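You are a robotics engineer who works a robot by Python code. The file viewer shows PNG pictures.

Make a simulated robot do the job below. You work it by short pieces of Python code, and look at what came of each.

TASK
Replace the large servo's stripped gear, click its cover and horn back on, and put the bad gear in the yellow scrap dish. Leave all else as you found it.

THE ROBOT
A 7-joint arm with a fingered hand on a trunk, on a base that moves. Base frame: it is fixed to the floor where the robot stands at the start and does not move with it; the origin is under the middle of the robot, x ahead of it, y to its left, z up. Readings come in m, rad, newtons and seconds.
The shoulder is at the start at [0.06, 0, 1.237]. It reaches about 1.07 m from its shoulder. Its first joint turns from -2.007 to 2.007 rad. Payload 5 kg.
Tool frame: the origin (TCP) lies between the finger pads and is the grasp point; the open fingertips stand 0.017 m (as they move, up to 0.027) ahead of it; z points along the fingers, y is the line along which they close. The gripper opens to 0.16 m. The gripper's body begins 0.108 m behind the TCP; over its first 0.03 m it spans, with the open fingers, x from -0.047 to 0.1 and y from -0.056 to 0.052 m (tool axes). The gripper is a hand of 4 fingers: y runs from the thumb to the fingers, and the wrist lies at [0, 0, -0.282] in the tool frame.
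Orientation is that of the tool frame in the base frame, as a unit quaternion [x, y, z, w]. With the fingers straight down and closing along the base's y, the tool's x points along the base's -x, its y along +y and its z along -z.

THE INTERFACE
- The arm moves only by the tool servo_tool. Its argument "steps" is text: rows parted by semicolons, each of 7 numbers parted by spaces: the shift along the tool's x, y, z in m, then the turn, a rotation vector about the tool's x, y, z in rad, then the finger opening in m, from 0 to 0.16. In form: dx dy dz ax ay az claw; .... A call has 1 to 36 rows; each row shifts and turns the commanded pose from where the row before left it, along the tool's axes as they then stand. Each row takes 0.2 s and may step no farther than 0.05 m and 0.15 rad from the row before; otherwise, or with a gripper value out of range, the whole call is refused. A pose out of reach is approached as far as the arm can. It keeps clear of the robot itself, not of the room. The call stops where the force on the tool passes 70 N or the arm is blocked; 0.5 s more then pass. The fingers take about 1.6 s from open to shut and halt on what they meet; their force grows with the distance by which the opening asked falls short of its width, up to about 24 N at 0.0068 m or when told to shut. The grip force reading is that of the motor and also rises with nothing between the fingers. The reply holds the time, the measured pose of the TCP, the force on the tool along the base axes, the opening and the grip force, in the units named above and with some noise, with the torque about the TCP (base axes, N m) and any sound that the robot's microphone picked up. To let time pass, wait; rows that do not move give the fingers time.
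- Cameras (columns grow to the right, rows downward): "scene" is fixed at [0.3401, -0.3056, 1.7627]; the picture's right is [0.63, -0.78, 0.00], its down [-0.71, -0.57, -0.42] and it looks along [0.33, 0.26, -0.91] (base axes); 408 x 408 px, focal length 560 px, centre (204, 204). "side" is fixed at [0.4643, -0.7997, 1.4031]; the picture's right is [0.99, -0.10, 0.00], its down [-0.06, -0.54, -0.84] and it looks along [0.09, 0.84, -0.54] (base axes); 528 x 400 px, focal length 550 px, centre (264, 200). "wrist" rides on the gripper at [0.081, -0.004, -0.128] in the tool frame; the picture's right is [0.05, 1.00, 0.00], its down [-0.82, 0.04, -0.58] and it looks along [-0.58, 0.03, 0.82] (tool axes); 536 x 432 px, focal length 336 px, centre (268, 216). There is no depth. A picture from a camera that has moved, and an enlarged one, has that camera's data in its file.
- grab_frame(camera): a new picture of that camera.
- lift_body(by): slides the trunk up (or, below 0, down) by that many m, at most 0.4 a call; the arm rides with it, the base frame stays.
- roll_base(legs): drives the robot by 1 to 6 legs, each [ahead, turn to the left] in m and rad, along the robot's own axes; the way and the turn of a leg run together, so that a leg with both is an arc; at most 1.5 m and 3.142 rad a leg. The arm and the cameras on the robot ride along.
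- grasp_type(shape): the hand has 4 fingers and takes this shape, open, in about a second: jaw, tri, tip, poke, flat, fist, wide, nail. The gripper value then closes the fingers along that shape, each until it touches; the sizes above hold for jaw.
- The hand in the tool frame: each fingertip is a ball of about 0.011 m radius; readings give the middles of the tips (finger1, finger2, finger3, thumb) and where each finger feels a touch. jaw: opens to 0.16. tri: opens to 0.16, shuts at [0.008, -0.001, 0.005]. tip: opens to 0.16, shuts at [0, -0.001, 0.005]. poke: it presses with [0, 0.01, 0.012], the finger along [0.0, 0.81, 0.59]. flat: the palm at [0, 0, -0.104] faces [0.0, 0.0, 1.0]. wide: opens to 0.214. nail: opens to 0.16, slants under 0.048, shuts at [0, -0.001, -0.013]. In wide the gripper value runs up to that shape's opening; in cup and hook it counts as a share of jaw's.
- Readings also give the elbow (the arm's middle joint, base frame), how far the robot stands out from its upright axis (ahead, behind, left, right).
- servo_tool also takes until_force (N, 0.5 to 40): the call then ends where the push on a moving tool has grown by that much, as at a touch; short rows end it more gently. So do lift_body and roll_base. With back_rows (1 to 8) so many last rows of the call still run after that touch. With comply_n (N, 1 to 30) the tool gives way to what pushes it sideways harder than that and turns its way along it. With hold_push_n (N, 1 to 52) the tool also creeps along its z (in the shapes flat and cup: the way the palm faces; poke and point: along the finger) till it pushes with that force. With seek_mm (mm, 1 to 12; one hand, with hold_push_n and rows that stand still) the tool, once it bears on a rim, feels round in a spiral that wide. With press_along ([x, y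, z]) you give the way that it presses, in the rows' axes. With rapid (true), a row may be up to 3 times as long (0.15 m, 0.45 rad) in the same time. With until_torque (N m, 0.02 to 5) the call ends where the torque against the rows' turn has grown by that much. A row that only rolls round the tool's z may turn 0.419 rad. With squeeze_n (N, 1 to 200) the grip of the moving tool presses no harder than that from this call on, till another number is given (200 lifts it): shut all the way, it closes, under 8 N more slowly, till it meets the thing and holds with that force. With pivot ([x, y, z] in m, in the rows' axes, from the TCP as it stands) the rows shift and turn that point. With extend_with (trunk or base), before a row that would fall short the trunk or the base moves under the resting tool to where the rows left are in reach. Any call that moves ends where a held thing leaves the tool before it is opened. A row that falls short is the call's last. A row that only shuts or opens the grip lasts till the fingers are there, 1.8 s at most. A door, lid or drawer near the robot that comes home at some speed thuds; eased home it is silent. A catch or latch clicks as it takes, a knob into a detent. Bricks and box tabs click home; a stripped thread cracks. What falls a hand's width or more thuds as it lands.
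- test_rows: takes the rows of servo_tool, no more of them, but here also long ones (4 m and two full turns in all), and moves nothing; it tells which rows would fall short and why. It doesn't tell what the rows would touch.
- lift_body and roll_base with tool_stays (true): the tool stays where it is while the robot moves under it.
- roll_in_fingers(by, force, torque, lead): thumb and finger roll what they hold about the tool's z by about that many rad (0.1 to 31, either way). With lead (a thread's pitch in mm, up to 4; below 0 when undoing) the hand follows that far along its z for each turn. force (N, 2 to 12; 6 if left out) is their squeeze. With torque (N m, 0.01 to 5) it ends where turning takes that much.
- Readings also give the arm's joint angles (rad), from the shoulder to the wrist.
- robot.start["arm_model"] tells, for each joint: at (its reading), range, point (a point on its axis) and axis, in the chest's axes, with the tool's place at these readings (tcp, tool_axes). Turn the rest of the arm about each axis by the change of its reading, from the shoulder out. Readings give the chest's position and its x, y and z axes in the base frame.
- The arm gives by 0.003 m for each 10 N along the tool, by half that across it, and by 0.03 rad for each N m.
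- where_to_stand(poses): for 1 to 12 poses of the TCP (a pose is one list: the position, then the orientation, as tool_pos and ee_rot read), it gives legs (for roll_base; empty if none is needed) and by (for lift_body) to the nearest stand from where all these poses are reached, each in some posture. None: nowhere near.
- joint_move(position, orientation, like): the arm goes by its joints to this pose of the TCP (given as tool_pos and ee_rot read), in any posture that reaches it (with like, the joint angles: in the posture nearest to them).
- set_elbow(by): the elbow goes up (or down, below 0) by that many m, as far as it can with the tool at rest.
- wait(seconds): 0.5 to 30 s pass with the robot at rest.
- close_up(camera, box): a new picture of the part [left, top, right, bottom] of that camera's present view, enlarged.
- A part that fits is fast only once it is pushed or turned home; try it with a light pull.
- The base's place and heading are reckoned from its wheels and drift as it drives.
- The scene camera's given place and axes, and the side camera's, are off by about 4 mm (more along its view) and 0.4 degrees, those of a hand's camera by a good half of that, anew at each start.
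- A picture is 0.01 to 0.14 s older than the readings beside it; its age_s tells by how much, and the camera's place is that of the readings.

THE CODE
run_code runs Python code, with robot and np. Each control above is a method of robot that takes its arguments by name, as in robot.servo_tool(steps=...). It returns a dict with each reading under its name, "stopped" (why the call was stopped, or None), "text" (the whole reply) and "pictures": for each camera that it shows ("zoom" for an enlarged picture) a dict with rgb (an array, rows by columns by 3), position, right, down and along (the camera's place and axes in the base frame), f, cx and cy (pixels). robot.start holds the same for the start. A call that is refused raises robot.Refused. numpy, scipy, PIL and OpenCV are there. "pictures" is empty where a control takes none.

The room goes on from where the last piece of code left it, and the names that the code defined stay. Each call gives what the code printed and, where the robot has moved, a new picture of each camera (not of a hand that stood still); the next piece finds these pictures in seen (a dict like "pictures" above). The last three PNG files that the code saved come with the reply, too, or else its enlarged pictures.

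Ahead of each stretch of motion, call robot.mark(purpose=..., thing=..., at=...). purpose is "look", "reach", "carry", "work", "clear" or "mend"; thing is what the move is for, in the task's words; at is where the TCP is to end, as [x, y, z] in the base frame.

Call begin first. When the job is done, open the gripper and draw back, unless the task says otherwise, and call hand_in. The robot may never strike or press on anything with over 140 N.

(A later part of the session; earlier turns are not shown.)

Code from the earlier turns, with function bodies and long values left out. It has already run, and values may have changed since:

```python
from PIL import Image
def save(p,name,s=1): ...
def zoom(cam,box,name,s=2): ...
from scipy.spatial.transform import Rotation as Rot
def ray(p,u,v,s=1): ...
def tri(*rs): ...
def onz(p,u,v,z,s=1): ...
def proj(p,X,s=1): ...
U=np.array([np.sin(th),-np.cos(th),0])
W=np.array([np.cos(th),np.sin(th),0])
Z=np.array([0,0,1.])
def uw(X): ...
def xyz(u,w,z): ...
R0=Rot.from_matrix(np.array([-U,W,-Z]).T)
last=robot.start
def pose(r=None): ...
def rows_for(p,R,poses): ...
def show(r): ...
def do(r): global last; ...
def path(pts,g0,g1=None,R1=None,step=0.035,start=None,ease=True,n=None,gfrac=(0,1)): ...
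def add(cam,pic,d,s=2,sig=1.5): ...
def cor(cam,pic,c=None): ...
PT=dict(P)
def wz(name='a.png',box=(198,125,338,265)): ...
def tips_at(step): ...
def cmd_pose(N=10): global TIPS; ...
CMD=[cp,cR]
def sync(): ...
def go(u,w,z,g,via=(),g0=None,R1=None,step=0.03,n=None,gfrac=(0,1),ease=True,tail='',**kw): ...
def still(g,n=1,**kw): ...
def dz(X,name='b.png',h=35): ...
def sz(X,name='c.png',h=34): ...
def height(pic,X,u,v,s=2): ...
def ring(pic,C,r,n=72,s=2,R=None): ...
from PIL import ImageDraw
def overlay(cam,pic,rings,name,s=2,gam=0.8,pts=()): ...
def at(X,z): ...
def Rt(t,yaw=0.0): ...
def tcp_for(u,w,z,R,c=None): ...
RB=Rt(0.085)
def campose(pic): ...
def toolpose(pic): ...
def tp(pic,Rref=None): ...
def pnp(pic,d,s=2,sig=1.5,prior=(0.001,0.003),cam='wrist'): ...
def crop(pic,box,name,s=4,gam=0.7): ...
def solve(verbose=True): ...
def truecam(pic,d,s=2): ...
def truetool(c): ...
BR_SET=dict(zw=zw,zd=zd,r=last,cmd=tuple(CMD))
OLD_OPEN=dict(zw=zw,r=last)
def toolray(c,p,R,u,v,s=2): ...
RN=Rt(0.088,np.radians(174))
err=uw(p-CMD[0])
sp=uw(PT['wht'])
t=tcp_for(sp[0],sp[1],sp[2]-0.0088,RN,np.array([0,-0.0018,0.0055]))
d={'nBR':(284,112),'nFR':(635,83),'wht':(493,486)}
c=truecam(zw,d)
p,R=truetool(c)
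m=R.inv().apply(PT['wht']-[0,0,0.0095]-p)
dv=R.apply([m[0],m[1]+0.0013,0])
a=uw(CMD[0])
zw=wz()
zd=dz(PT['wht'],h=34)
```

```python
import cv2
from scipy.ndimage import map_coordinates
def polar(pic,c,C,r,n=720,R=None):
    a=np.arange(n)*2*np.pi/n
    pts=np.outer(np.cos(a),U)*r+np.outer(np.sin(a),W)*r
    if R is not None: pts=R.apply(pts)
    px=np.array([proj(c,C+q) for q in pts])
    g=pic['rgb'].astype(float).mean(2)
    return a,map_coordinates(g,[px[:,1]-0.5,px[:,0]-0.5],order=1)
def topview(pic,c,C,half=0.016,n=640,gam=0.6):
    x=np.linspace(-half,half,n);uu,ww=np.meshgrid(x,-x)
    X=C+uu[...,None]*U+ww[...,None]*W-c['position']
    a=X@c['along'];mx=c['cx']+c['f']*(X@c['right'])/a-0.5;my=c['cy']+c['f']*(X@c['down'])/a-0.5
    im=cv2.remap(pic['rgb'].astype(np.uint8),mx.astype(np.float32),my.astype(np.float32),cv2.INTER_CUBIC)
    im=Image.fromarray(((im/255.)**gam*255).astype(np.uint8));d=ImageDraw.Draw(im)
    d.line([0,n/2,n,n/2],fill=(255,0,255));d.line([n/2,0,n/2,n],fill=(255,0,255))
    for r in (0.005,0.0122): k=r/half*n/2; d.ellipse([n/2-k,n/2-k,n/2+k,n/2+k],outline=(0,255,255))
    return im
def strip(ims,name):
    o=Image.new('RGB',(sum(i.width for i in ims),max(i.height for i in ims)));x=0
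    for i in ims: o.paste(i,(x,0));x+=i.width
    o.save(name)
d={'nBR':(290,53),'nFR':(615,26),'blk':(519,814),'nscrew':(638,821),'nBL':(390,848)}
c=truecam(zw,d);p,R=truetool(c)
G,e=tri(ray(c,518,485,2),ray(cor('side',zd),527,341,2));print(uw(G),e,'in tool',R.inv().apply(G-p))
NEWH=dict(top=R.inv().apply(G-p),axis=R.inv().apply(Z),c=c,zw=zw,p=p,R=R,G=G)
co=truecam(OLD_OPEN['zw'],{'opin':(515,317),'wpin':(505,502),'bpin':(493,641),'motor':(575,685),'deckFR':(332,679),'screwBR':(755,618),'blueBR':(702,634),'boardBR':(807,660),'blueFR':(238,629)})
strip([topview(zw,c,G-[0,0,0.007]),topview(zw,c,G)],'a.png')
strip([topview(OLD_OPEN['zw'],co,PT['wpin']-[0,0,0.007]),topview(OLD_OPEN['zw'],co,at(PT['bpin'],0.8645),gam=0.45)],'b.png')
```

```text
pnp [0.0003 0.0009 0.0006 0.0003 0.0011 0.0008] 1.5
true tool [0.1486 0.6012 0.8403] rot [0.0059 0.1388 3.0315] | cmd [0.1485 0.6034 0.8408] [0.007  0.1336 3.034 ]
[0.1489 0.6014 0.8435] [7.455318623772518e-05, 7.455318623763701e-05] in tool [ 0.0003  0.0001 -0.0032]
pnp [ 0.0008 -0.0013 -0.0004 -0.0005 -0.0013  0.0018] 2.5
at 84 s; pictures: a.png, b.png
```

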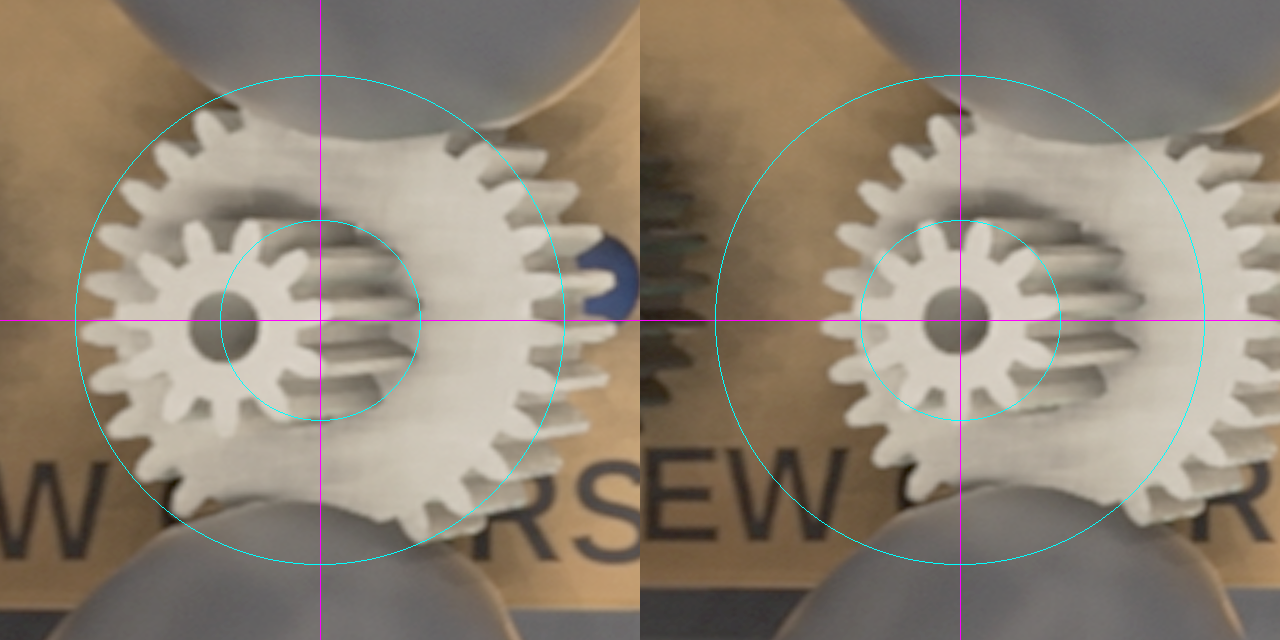

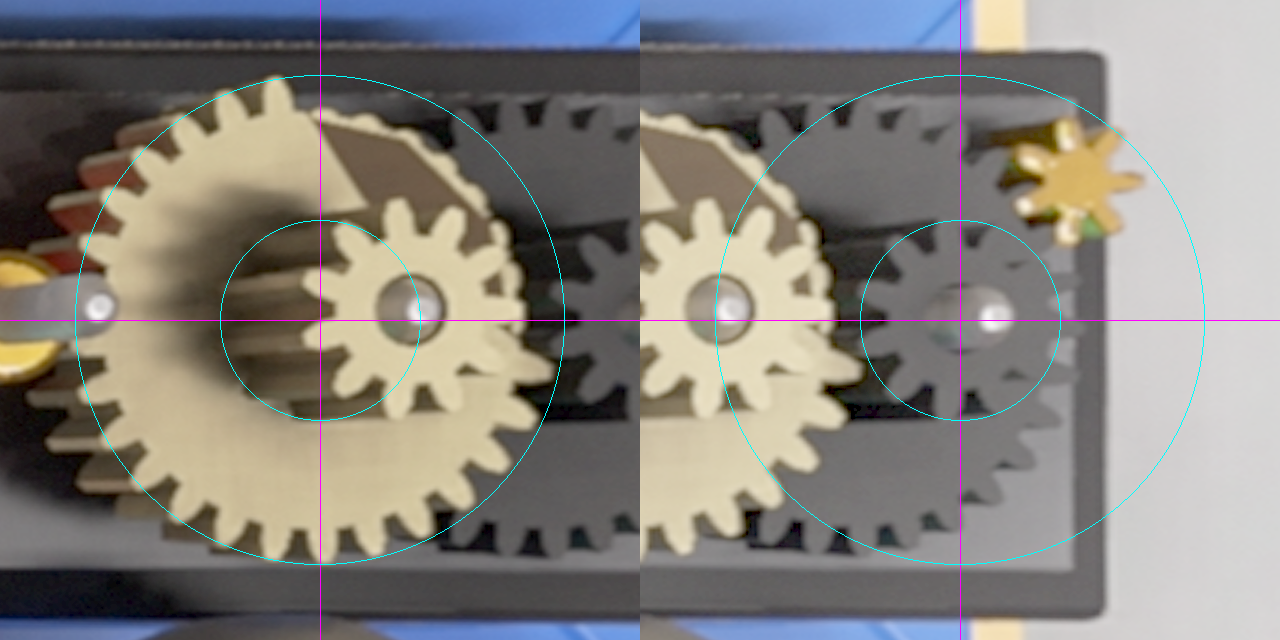

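```python
def align(axis_tool,yaw,tilt0):
    R=Rt(tilt0,yaw); a=R.apply(axis_tool); k=np.cross(a,Z); return Rot.from_rotvec(k)*R
RI=align(NEWH['axis'],np.radians(3.2),0.088);print(uw((RI*R0.inv()).as_rotvec()))
wp=PT['wpin']
tgt=at(wp,0.8718+0.005+0.0127)-RI.apply(NEWH['top']);t=uw(tgt);print(t)
a=uw(CMD[0])
robot.mark(purpose='carry',thing='new white gear',at=list(tgt-[0,0,0.019]))
st=(xyz(a[0],a[1],0.858),RN)
s1=path([st[0]],0,R1=RN,n=1,start=tuple(CMD))
s2=path([xyz(a[0]+0.01,a[1]-0.005,0.912),xyz(t[0],t[1],0.915),xyz(t[0],t[1],t[2]+0.008)],0,R1=RI,start=st,n=22,ease=False)
s3=path([tgt],0,R1=RI,n=2,start=(xyz(t[0],t[1],t[2]+0.008),RI),ease=False)
print(robot.test_rows(steps=s1+'; '+s2+'; '+s3)['text'])
do(robot.servo_tool(steps=s1+'; '+s2+'; '+s3));CMD[:]=[tgt,RI]
zw=wz();zd=dz(xyz(0.275,0.552,0.87),h=34)
```

```text
[0.0914 0.0036 0.0558]
[0.275  0.5527 0.8863]
every row is in reach
fingertips at the last pose, as now bent (base frame): [[0.696, 0.039, 0.897], [0.634, -0.026, 0.882], [0.724, -0.014, 0.897], [0.597, -0.044, 0.881]]
t 88.8 uw [0.2766 0.5518 0.8864] rot(uwz) [0.0921 0.0056 0.0575] F(uwz) [-0.18  0.08  0.6 ] M [-0.012 -0.028  0.01 ] gap 0.0177 gf 3.9 stop None
    fingertips: [[0.0295, 0.1044, -0.0014], [0.0, 0.0194, 0.0059], [-0.0298, 0.1058, -0.0017], [0.0, -0.0221, 0.0036]]
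    touch: [-, [-0.0005, 0.0102, 0.0059], -, [0.0003, -0.0124, 0.0049]]
    joints allow a turn about the tool's z of: [4.887, -2.967]
at 89 s; pictures: scene, wrist, side, a.png, b.png
```

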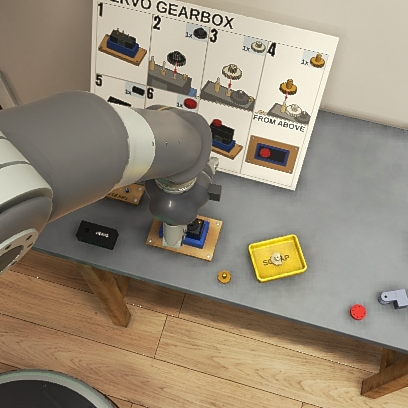

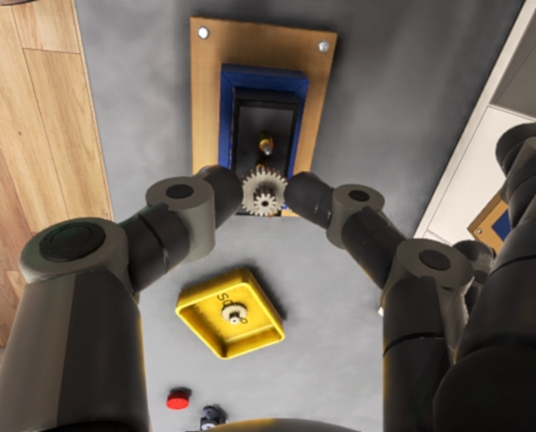

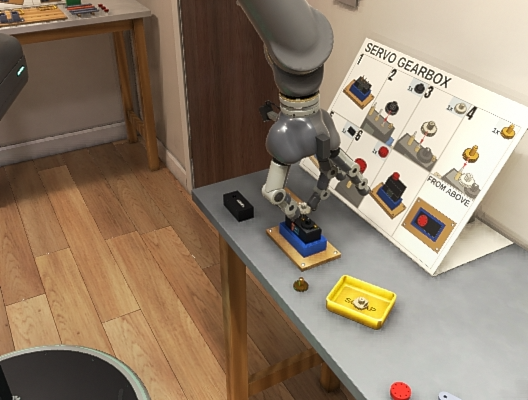

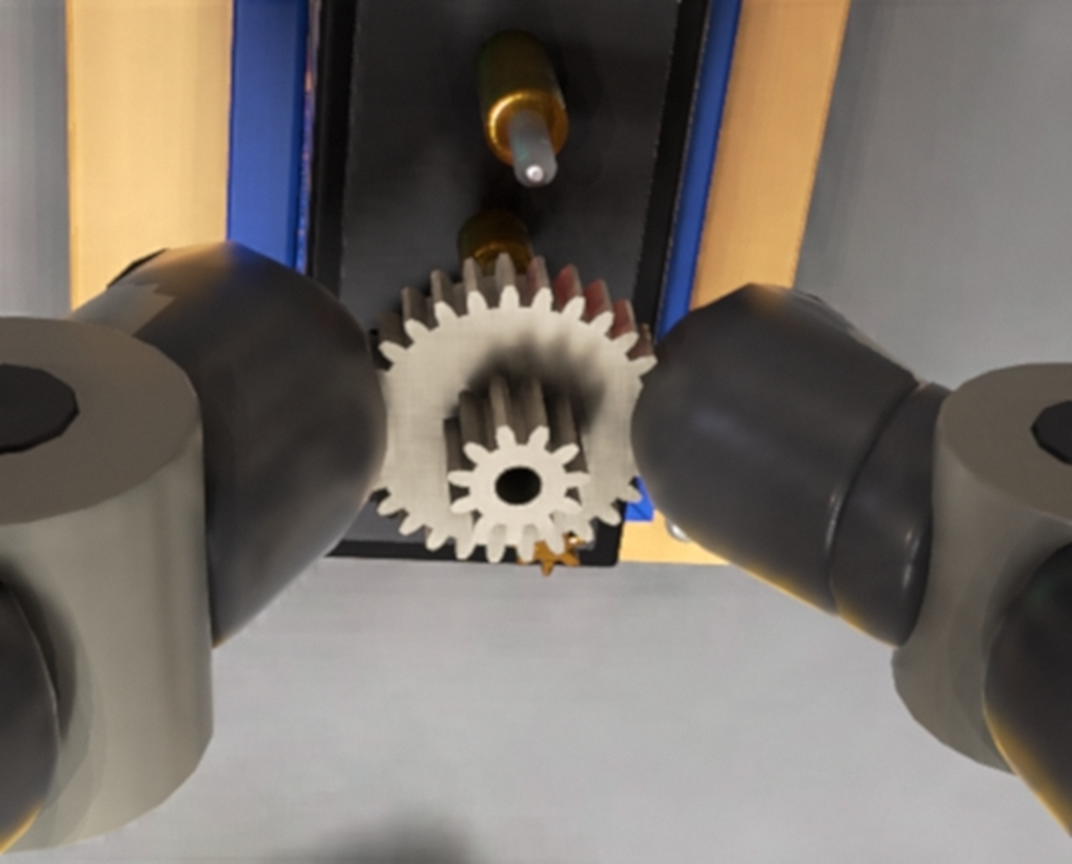

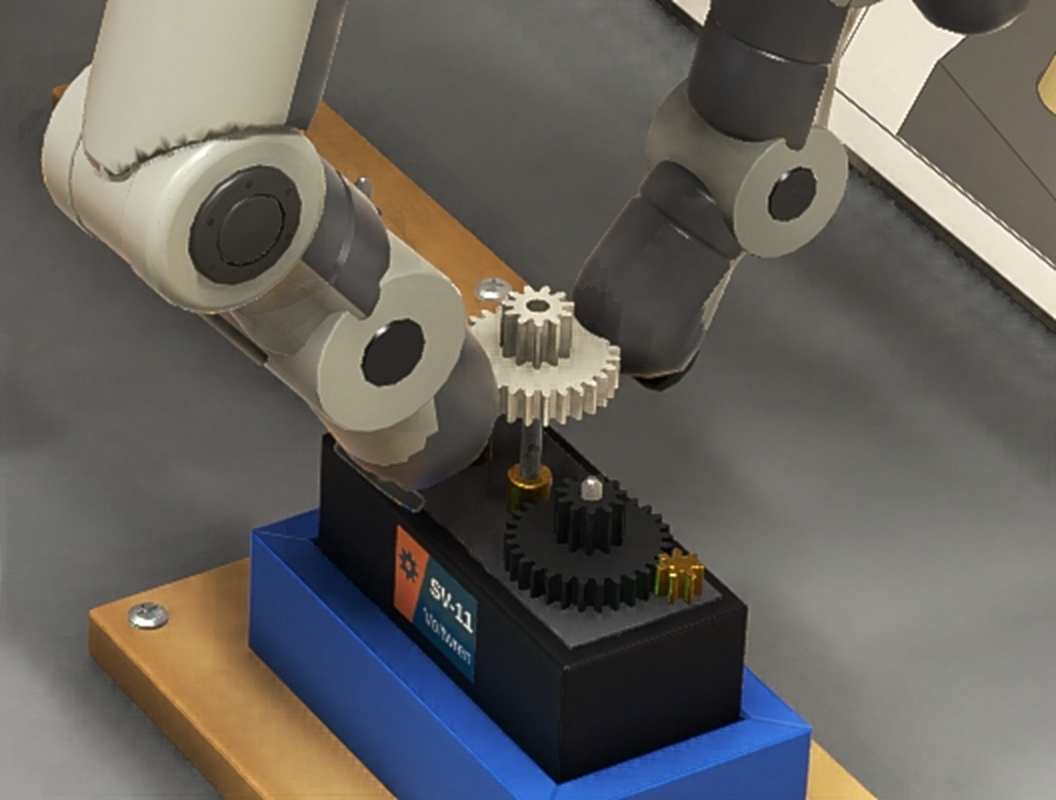

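```python
zt=zoom('wrist',[190,10,340,160],'a.png')
def conv(a,b,px,s=2): return (((px[0]/s-a['cx'])/a['f']*b['f']+b['cx'])*s,((px[1]/s-a['cy'])/a['f']*b['f']+b['cy'])*s)
c0=cor('wrist',zt)
for k in ['screwFL','screwBL','deckFL','blueFL','opin']: print(k,proj(c0,PT[k],2))
```

```text
screwFL [186.1333 126.2914]
screwBL [877.3417 202.7661]
deckFL [399.11   550.0747]
blueFL [286.1792 349.6676]
opin [558.4004 814.5716]
at 89 s; pictures: a.png
```

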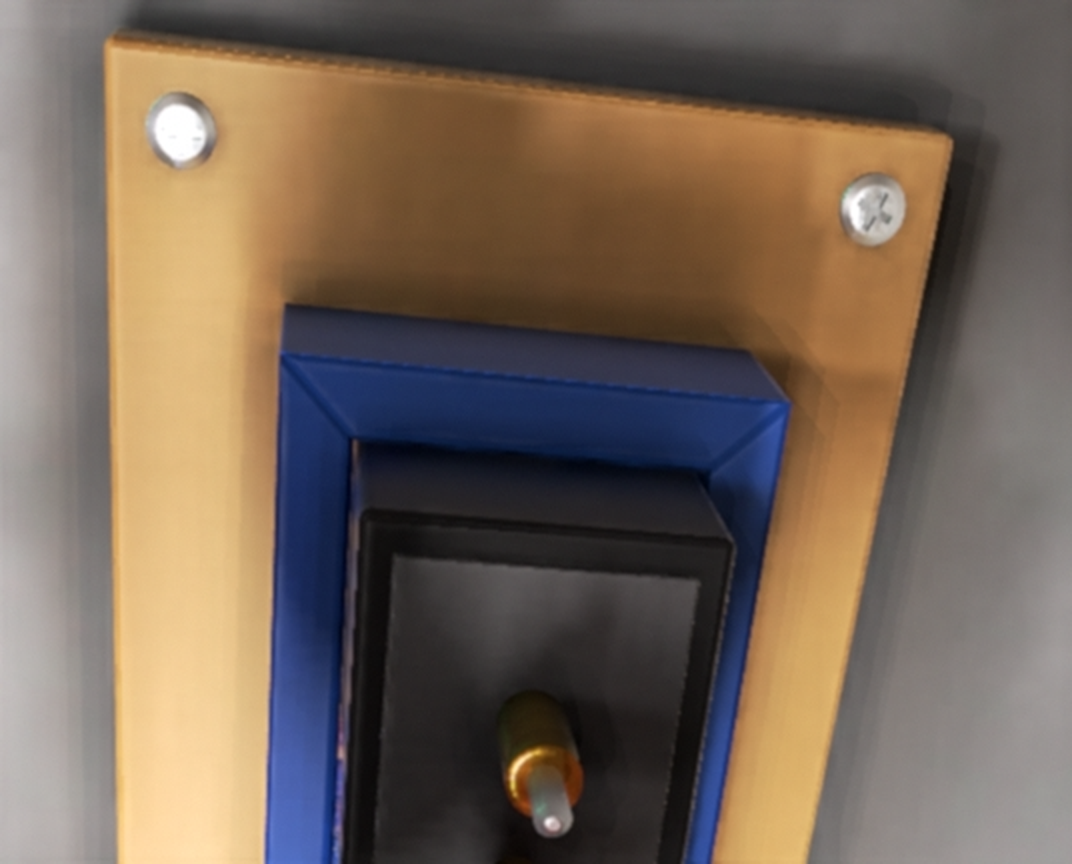

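```python
d={k:conv(zt,zw,v) for k,v in {'screwFL':(181,130),'screwBL':(873,210),'deckFL':(393,555),'blueFL':(281,354)}.items()};d['opin']=(535,173)
c=truecam(zw,d);p,R=truetool(c)
G,e=tri(ray(c,519,485,2),ray(cor('side',zd),538,305,2));print(uw(G),e,'in tool',R.inv().apply(G-p),'pin',uw(PT['wpin']))
strip([topview(zw,c,G-[0,0,0.007]),topview(zw,c,G)],'a.png')
overlay('side',zd,[(G,0.005),(G-[0,0,0.007],0.0122),(G-[0,0,0.0125],0.0122),(at(PT['wpin'],0.858),0.003)],'b.png',s=3,pts=[G])
im=Image.open('b.png').crop((600,380,1050,850)).resize((900,940));im.save('b.png')
```

```text
pnp [ 0.0002 -0.0006  0.0004  0.0004  0.0024 -0.0025] 1.7
true tool [0.2762 0.5519 0.8851] rot [0.0928 0.0057 0.0597] | cmd [0.275  0.5527 0.8863] [0.0914 0.0036 0.0558]
[0.2758 0.5517 0.8886] [4.146889681928538e-05, 4.146889681935252e-05] in tool [ 0.0004  0.0001 -0.0035] pin [0.2748 0.5524 0.8706]
at 89 s; pictures: a.png, b.png
```

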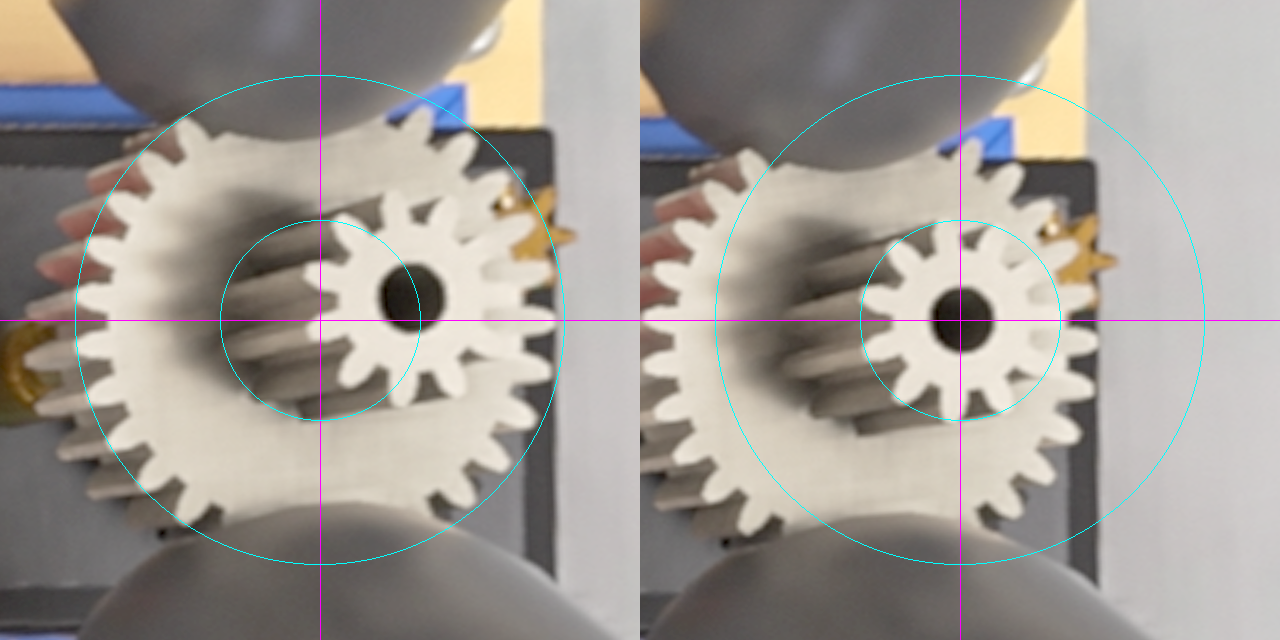

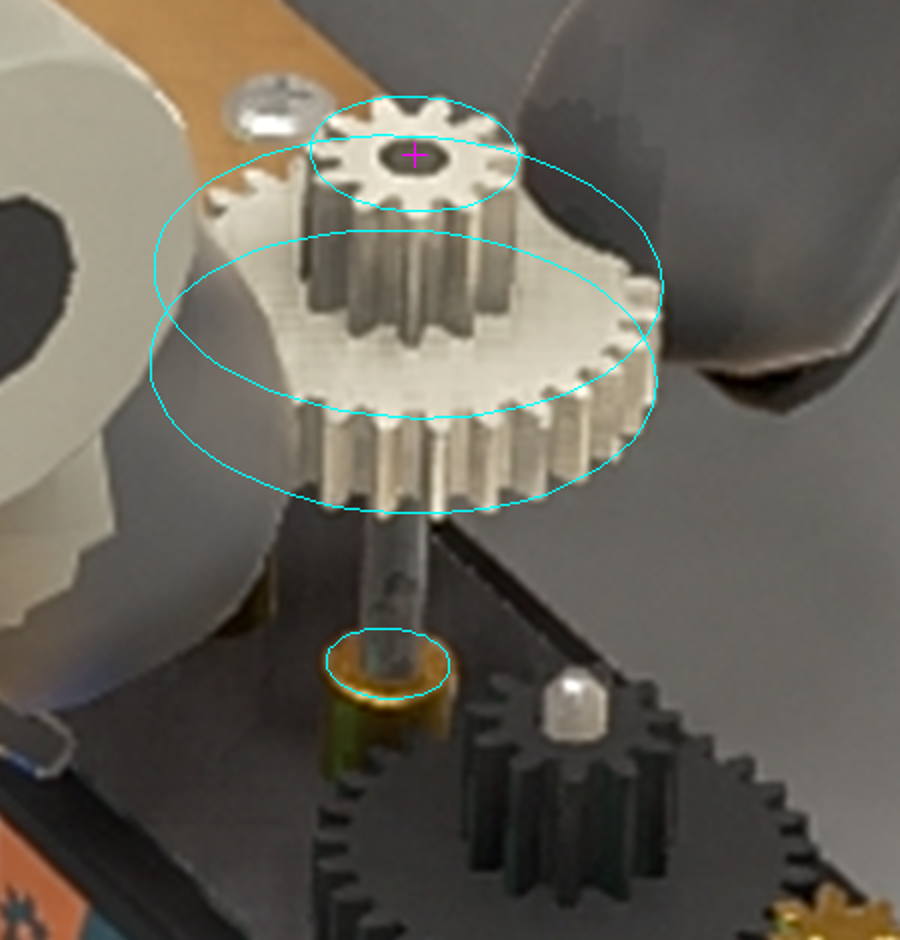

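```python
a=uw(CMD[0])+np.array([-0.0009,0.0007,-0.003])
go(*a,0.0,R1=RI,n=2,ease=False)
zw=wz();zd=dz(xyz(0.275,0.552,0.87),h=34);zt=zoom('wrist',[190,10,340,160],'c.png')
```

```text
t 89.6 uw [0.2746 0.5535 0.883 ] rot(uwz) [0.0933 0.0039 0.0592] F(uwz) [-0.62 -0.93  0.1 ] M [ 0.018 -0.008  0.01 ] gap 0.0177 gf 4.3 stop None
    fingertips: [[0.0295, 0.1044, -0.0014], [0.0, 0.0194, 0.0059], [-0.0298, 0.1058, -0.0017], [0.0, -0.0221, 0.0036]]
    touch: [-, [-0.0002, 0.0093, 0.0061], -, [-0.0001, -0.0117, 0.0056]]
    joints allow a turn about the tool's z of: [4.887, -2.967]
at 90 s; pictures: scene, wrist, side, a.png, b.png, c.png
```

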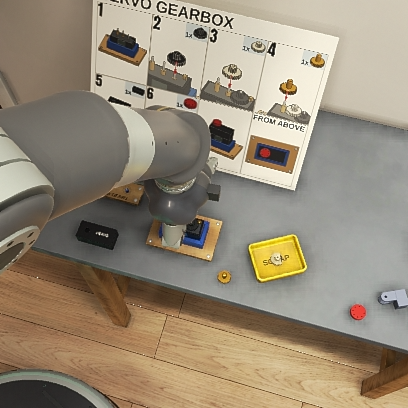

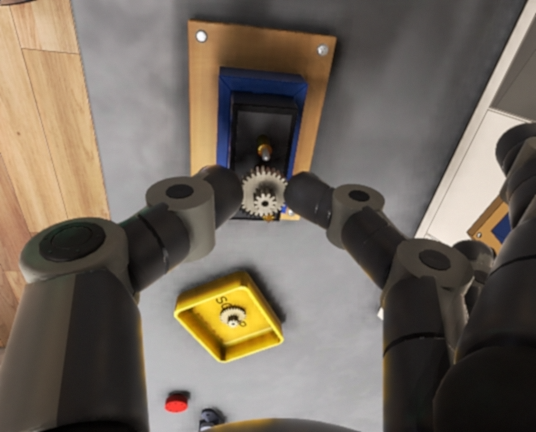

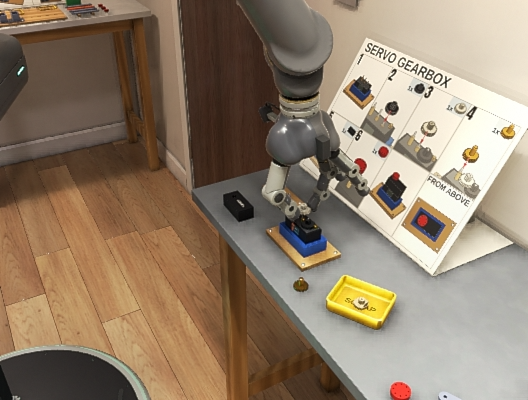

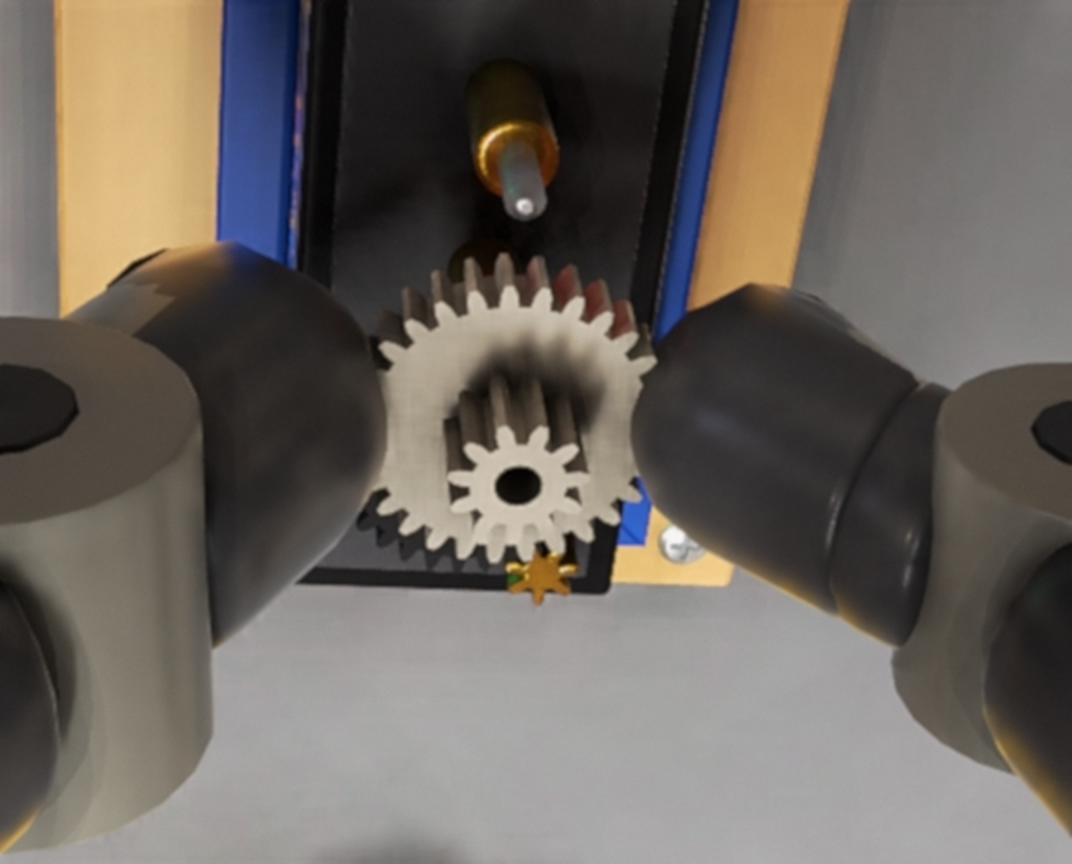

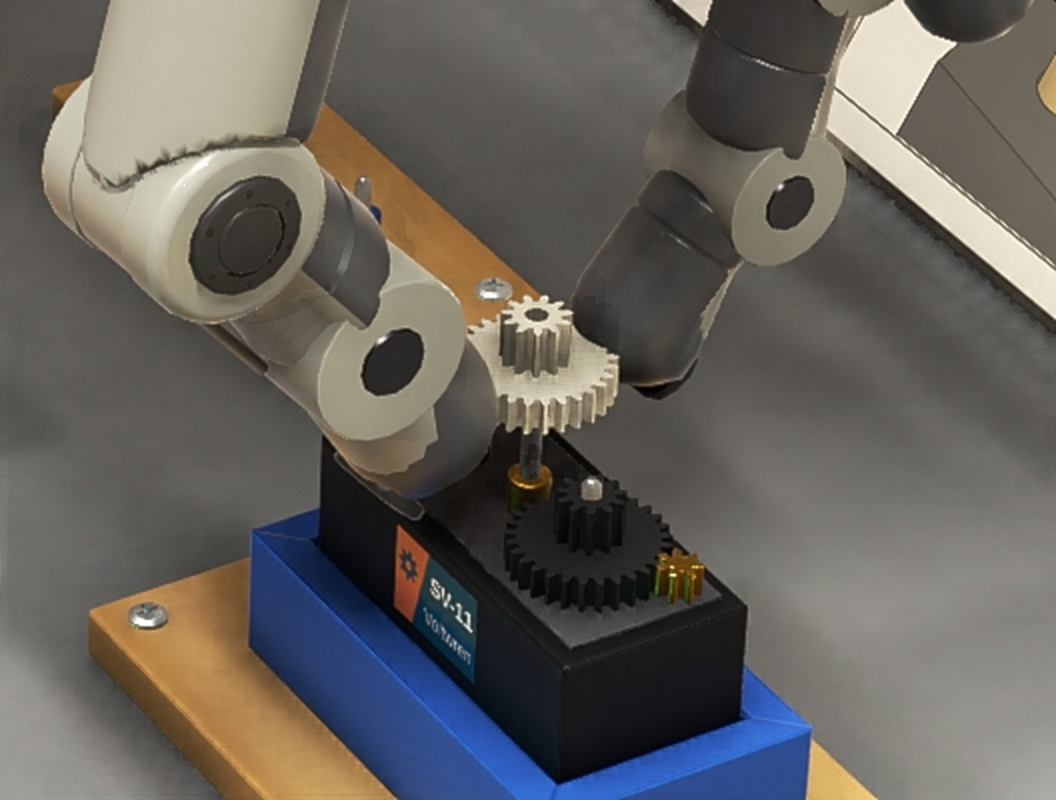

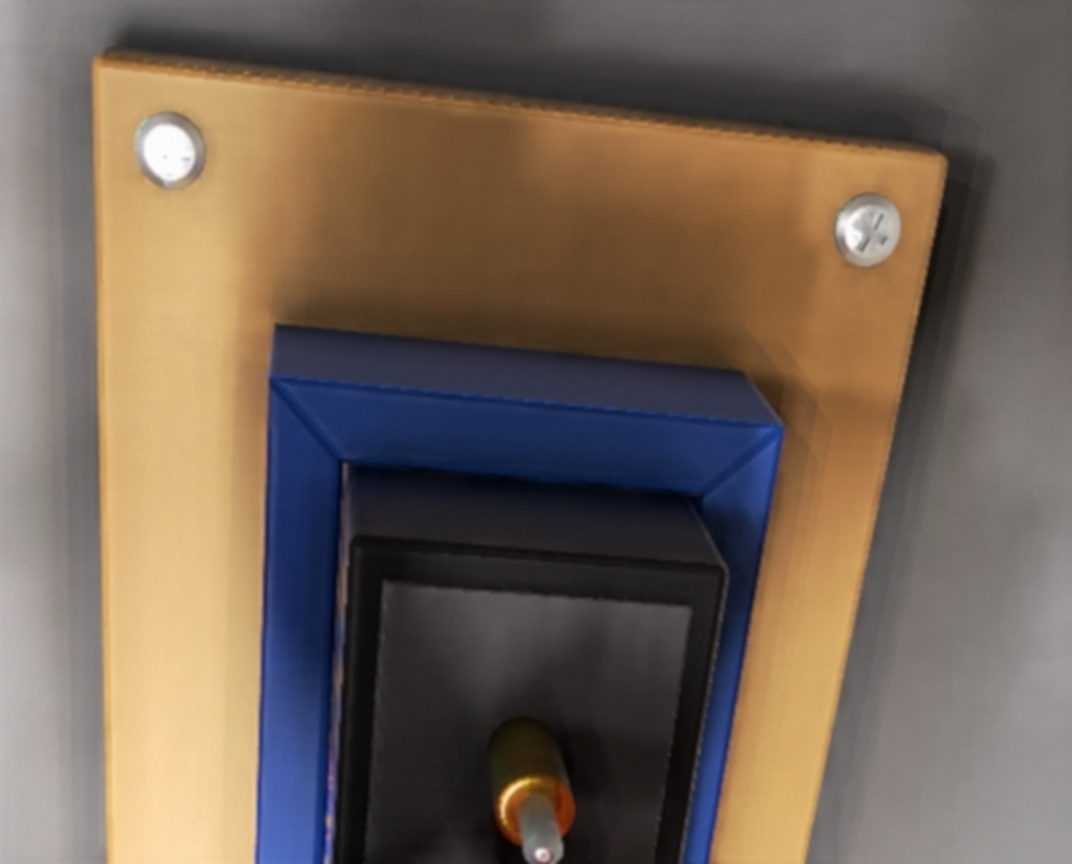

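```python
d={k:conv(zt,zw,v) for k,v in {'screwFL':(170,150),'screwBL':(868,230),'deckFL':(383,581),'blueFL':(269,376)}.items()};d.update({'opin':(525,207),'motor':(541,576),'screwBR':(682,542),'blueBR':(644,545)})
c=truecam(zw,d);p,R=truetool(c)
G,e=tri(ray(c,519,485,2),ray(cor('side',zd),537,315,2));print(uw(G),e,'in tool',R.inv().apply(G-p),'pin',uw(PT['wpin']))
print('by tool',uw(p+R.apply([0.00035,0.0001,-0.00335])))
```

```text
pnp [-0.0001 -0.0004  0.0012 -0.001   0.001  -0.0014] 2.8
true tool [0.2747 0.5527 0.8826] rot [0.0937 0.0036 0.06  ] | cmd [0.2741 0.5534 0.8833] [0.0914 0.0036 0.0558]
[0.2745 0.5525 0.8858] [3.0453262820778495e-05, 3.0453262820540218e-05] in tool [ 0.0002  0.0002 -0.0032] pin [0.2748 0.5524 0.8706]
by tool [0.2744 0.5524 0.886 ]
at 90 s; pictures: none, as the robot has not moved
```

```python
a=uw(CMD[0])+np.array([0.0002,-0.0001,-0.0162])
go(*a,0.0,R1=RI,n=10,ease=False,until_force=2.0)
zw=wz();zd=dz(xyz(0.275,0.552,0.87),h=34)
```

```text
t 92.1 uw [0.2741 0.5523 0.8675] rot(uwz) [0.0933 0.0039 0.0592] F(uwz) [-0.94  0.84  0.8 ] M [ 0.022  0.001 -0.04 ] gap 0.0177 gf 4.0 stop None
    fingertips: [[0.0295, 0.1044, -0.0014], [-0.0002, 0.0193, 0.0072], [-0.0298, 0.1058, -0.0017], [0.0, -0.0221, 0.0036]]
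    touch: [-, [-0.0004, 0.0101, 0.0056], -, [0.0, -0.0122, 0.0049]]
    joints allow a turn about the tool's z of: [4.887, -2.967]
at 92 s; pictures: scene, wrist, side, a.png, b.png
```

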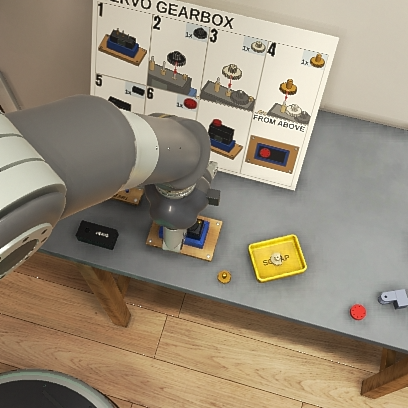

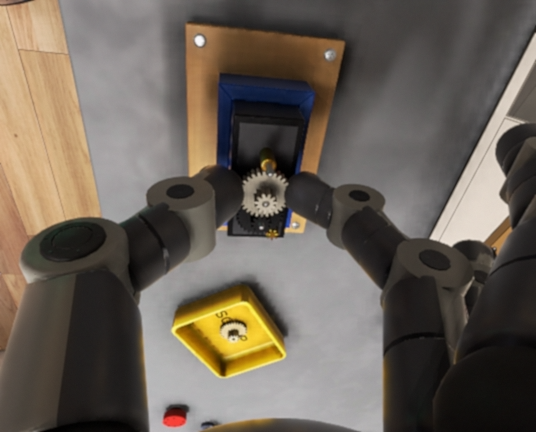

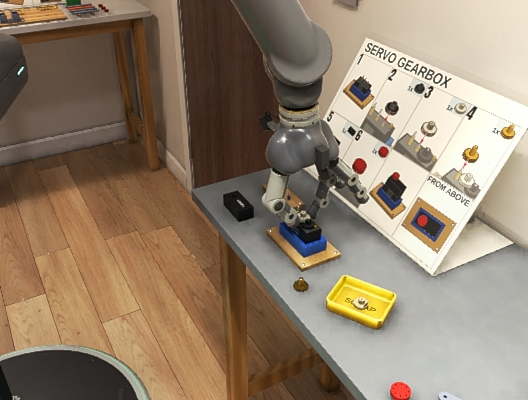

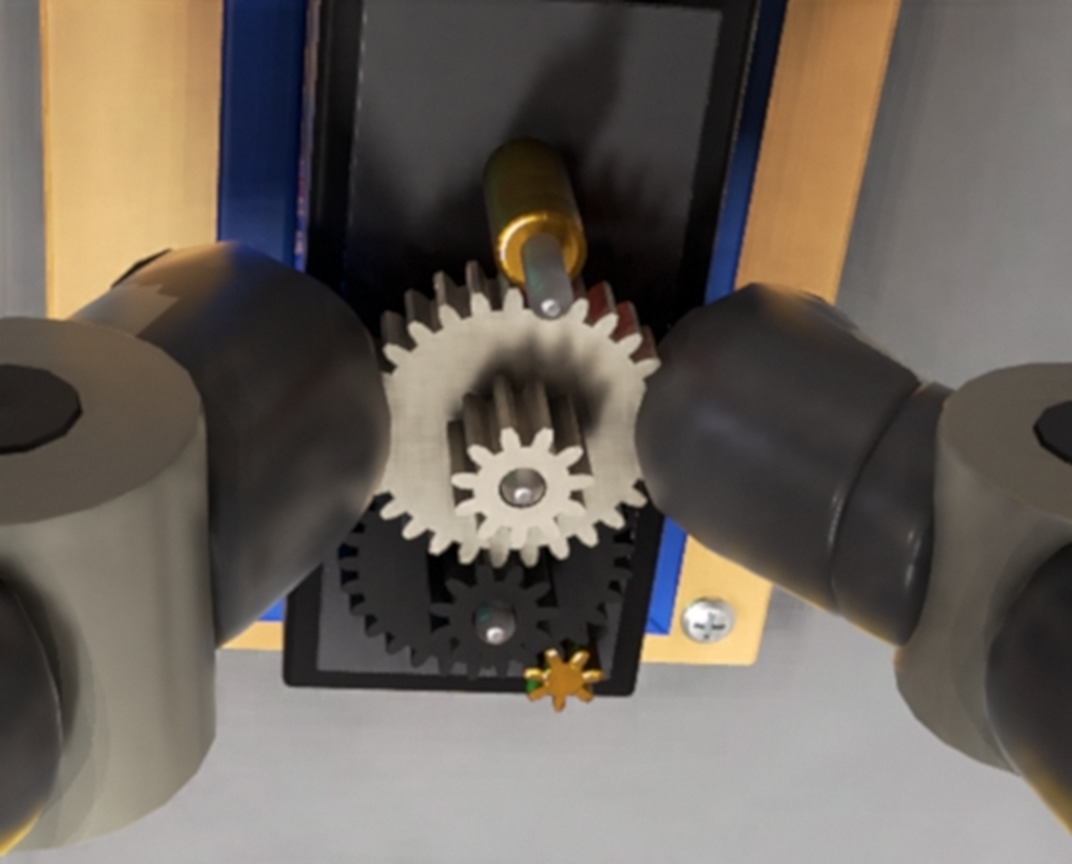

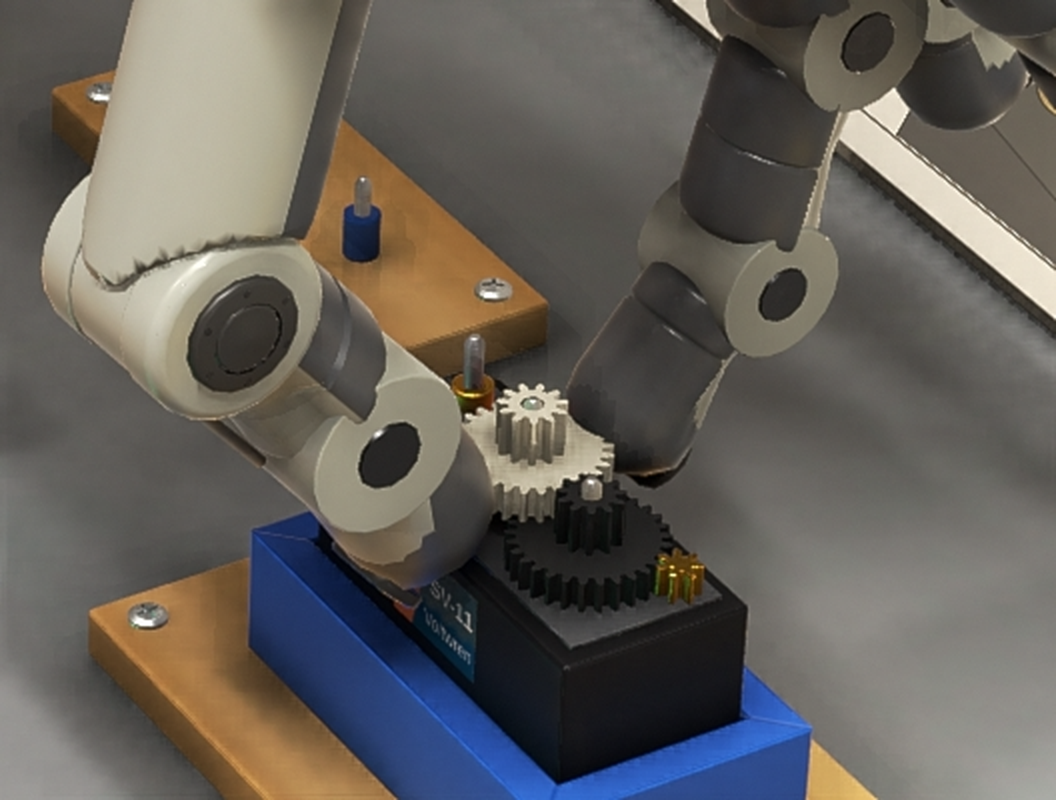

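```python
a=uw(CMD[0])
robot.mark(purpose='work',thing='new white gear',at=list(xyz(a[0],a[1],a[2]-0.001)))
go(a[0],a[1],a[2]-0.0012,0.0,R1=RI,n=2,ease=False,until_force=2.5)
robot.mark(purpose='clear',thing='new white gear',at=list(xyz(a[0],a[1],0.9)))
do(robot.servo_tool(steps='0 0 0 0 0 0 0.021; 0 0 0 0 0 0 0.027; 0 0 0 0 0 0 0.033'))
zw=wz();zd=dz(xyz(0.275,0.552,0.87),h=34)
```

```text
t 92.9 uw [0.2747 0.5536 0.8672] rot(uwz) [0.0933 0.0039 0.0592] F(uwz) [-0.34 -1.05  1.1 ] M [-0.005  0.013 -0.01 ] gap 0.0174 gf 4.1 stop None
    fingertips: [[0.0295, 0.1044, -0.0014], [0.0001, 0.0176, 0.0065], [-0.0298, 0.1058, -0.0017], [0.0, -0.0221, 0.0036]]
    touch: [-, [0.0001, 0.0112, 0.0065], -, [0.0004, -0.0126, 0.0057]]
    joints allow a turn about the tool's z of: [4.887, -2.967]
t 94.6 uw [0.2747 0.5538 0.8668] rot(uwz) [0.0933 0.0039 0.0592] F(uwz) [ 0.16  0.37 -0.2 ] M [0.007 0.041 0.01 ] gap 0.0328 gf 0.0 stop None
    mean force: [0.01, -0.13, 0.52]
    fingertips: [[0.0302, 0.1254, -0.0149], [-0.0002, 0.0271, 0.0067], [-0.0302, 0.1225, -0.012], [0.0001, -0.0296, 0.0044]]
    joints allow a turn about the tool's z of: [4.887, -2.967]
at 95 s; pictures: scene, wrist, side, a.png, b.png
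```

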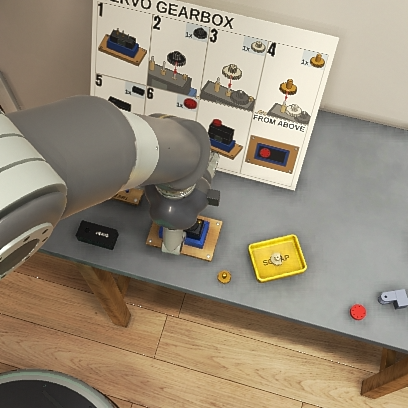

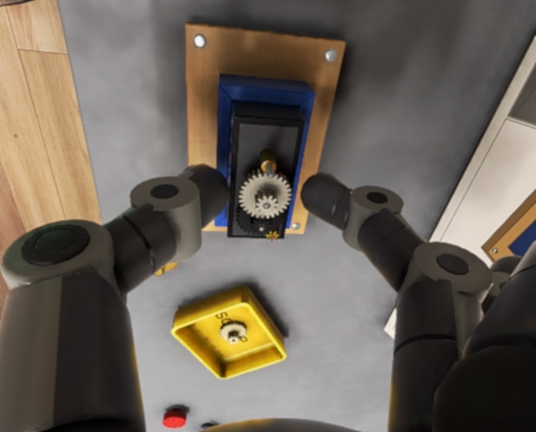

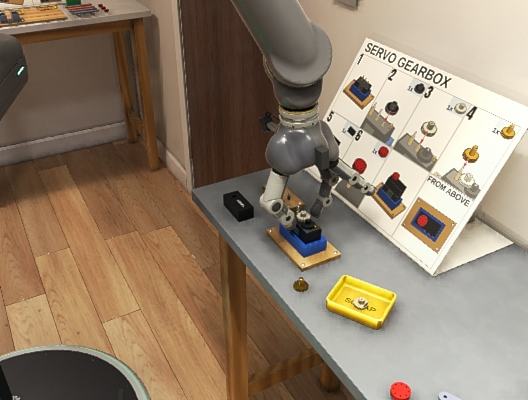

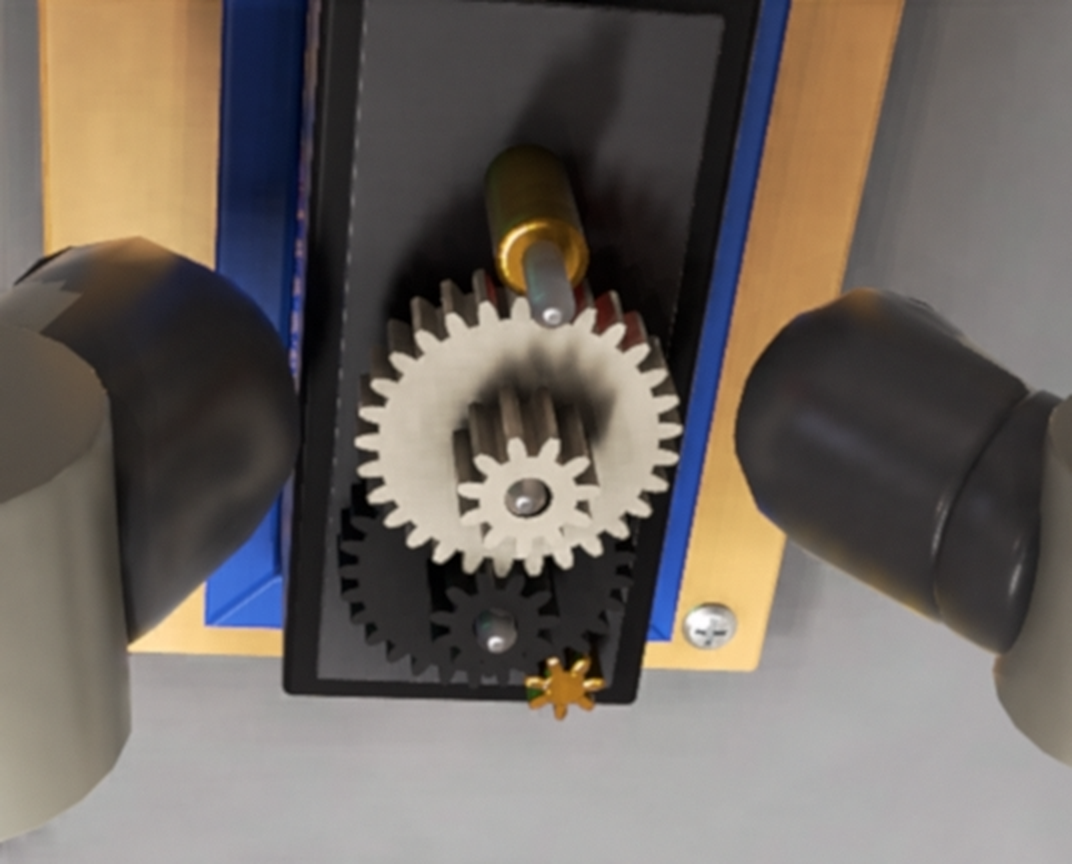

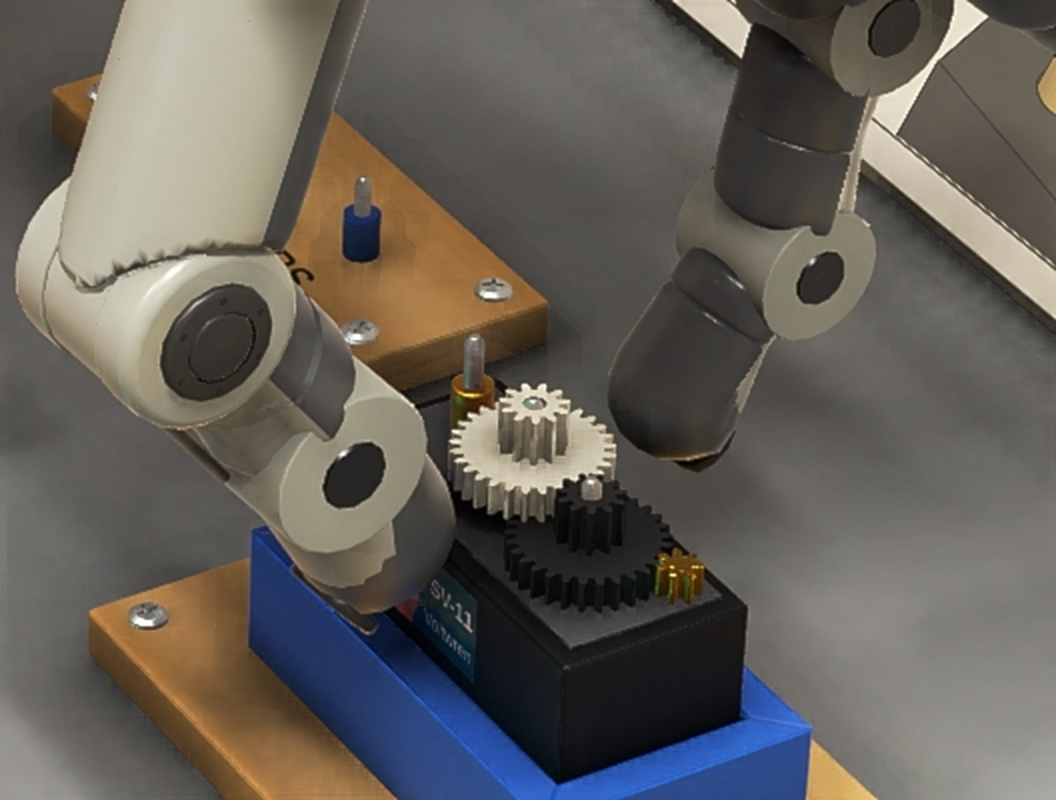

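```python
WSEAT=dict(zw=zw,zd=zd)
zsb=sz(xyz(0.368,0.492,0.815));zdb=dz(xyz(0.368,0.492,0.815),h=34)
a=uw(CMD[0]); b=uw(BR_SET['cmd'][0])
robot.mark(purpose='reach',thing='brass output gear',at=list(BR_SET['cmd'][0]))
st=(xyz(a[0],a[1],0.888),RI)
s1=path([st[0]],0.033,R1=RI,n=2,start=tuple(CMD),ease=False)
s2=path([xyz(a[0],a[1],0.912),xyz(b[0],b[1],0.905),xyz(b[0],b[1],b[2]+0.003)],0.033,0.018,R1=RB,start=st,step=0.022,gfrac=(0.2,0.5))
do(robot.servo_tool(steps=s1+'; '+s2));CMD[:]=[xyz(b[0],b[1],b[2]+0.003),RB]
zw=wz();zd=dz(xyz(0.368,0.492,0.81),h=34)
```

```text
t 97.3 uw [0.368  0.4912 0.8269] rot(uwz) [0.0871 0.0023 0.0053] F(uwz) [ 0.45 -0.74 -0.4 ] M [-0.018  0.008 -0.01 ] gap 0.0188 gf 0.0 stop None
    fingertips: [[0.0301, 0.1228, -0.0131], [-0.0002, 0.0195, 0.0057], [-0.0298, 0.1241, -0.0133], [0.0, -0.0222, 0.0043]]
    joints allow a turn about the tool's z of: [4.887, -2.967]
at 97 s; pictures: scene, wrist, side, c.png, a.png, b.png
```

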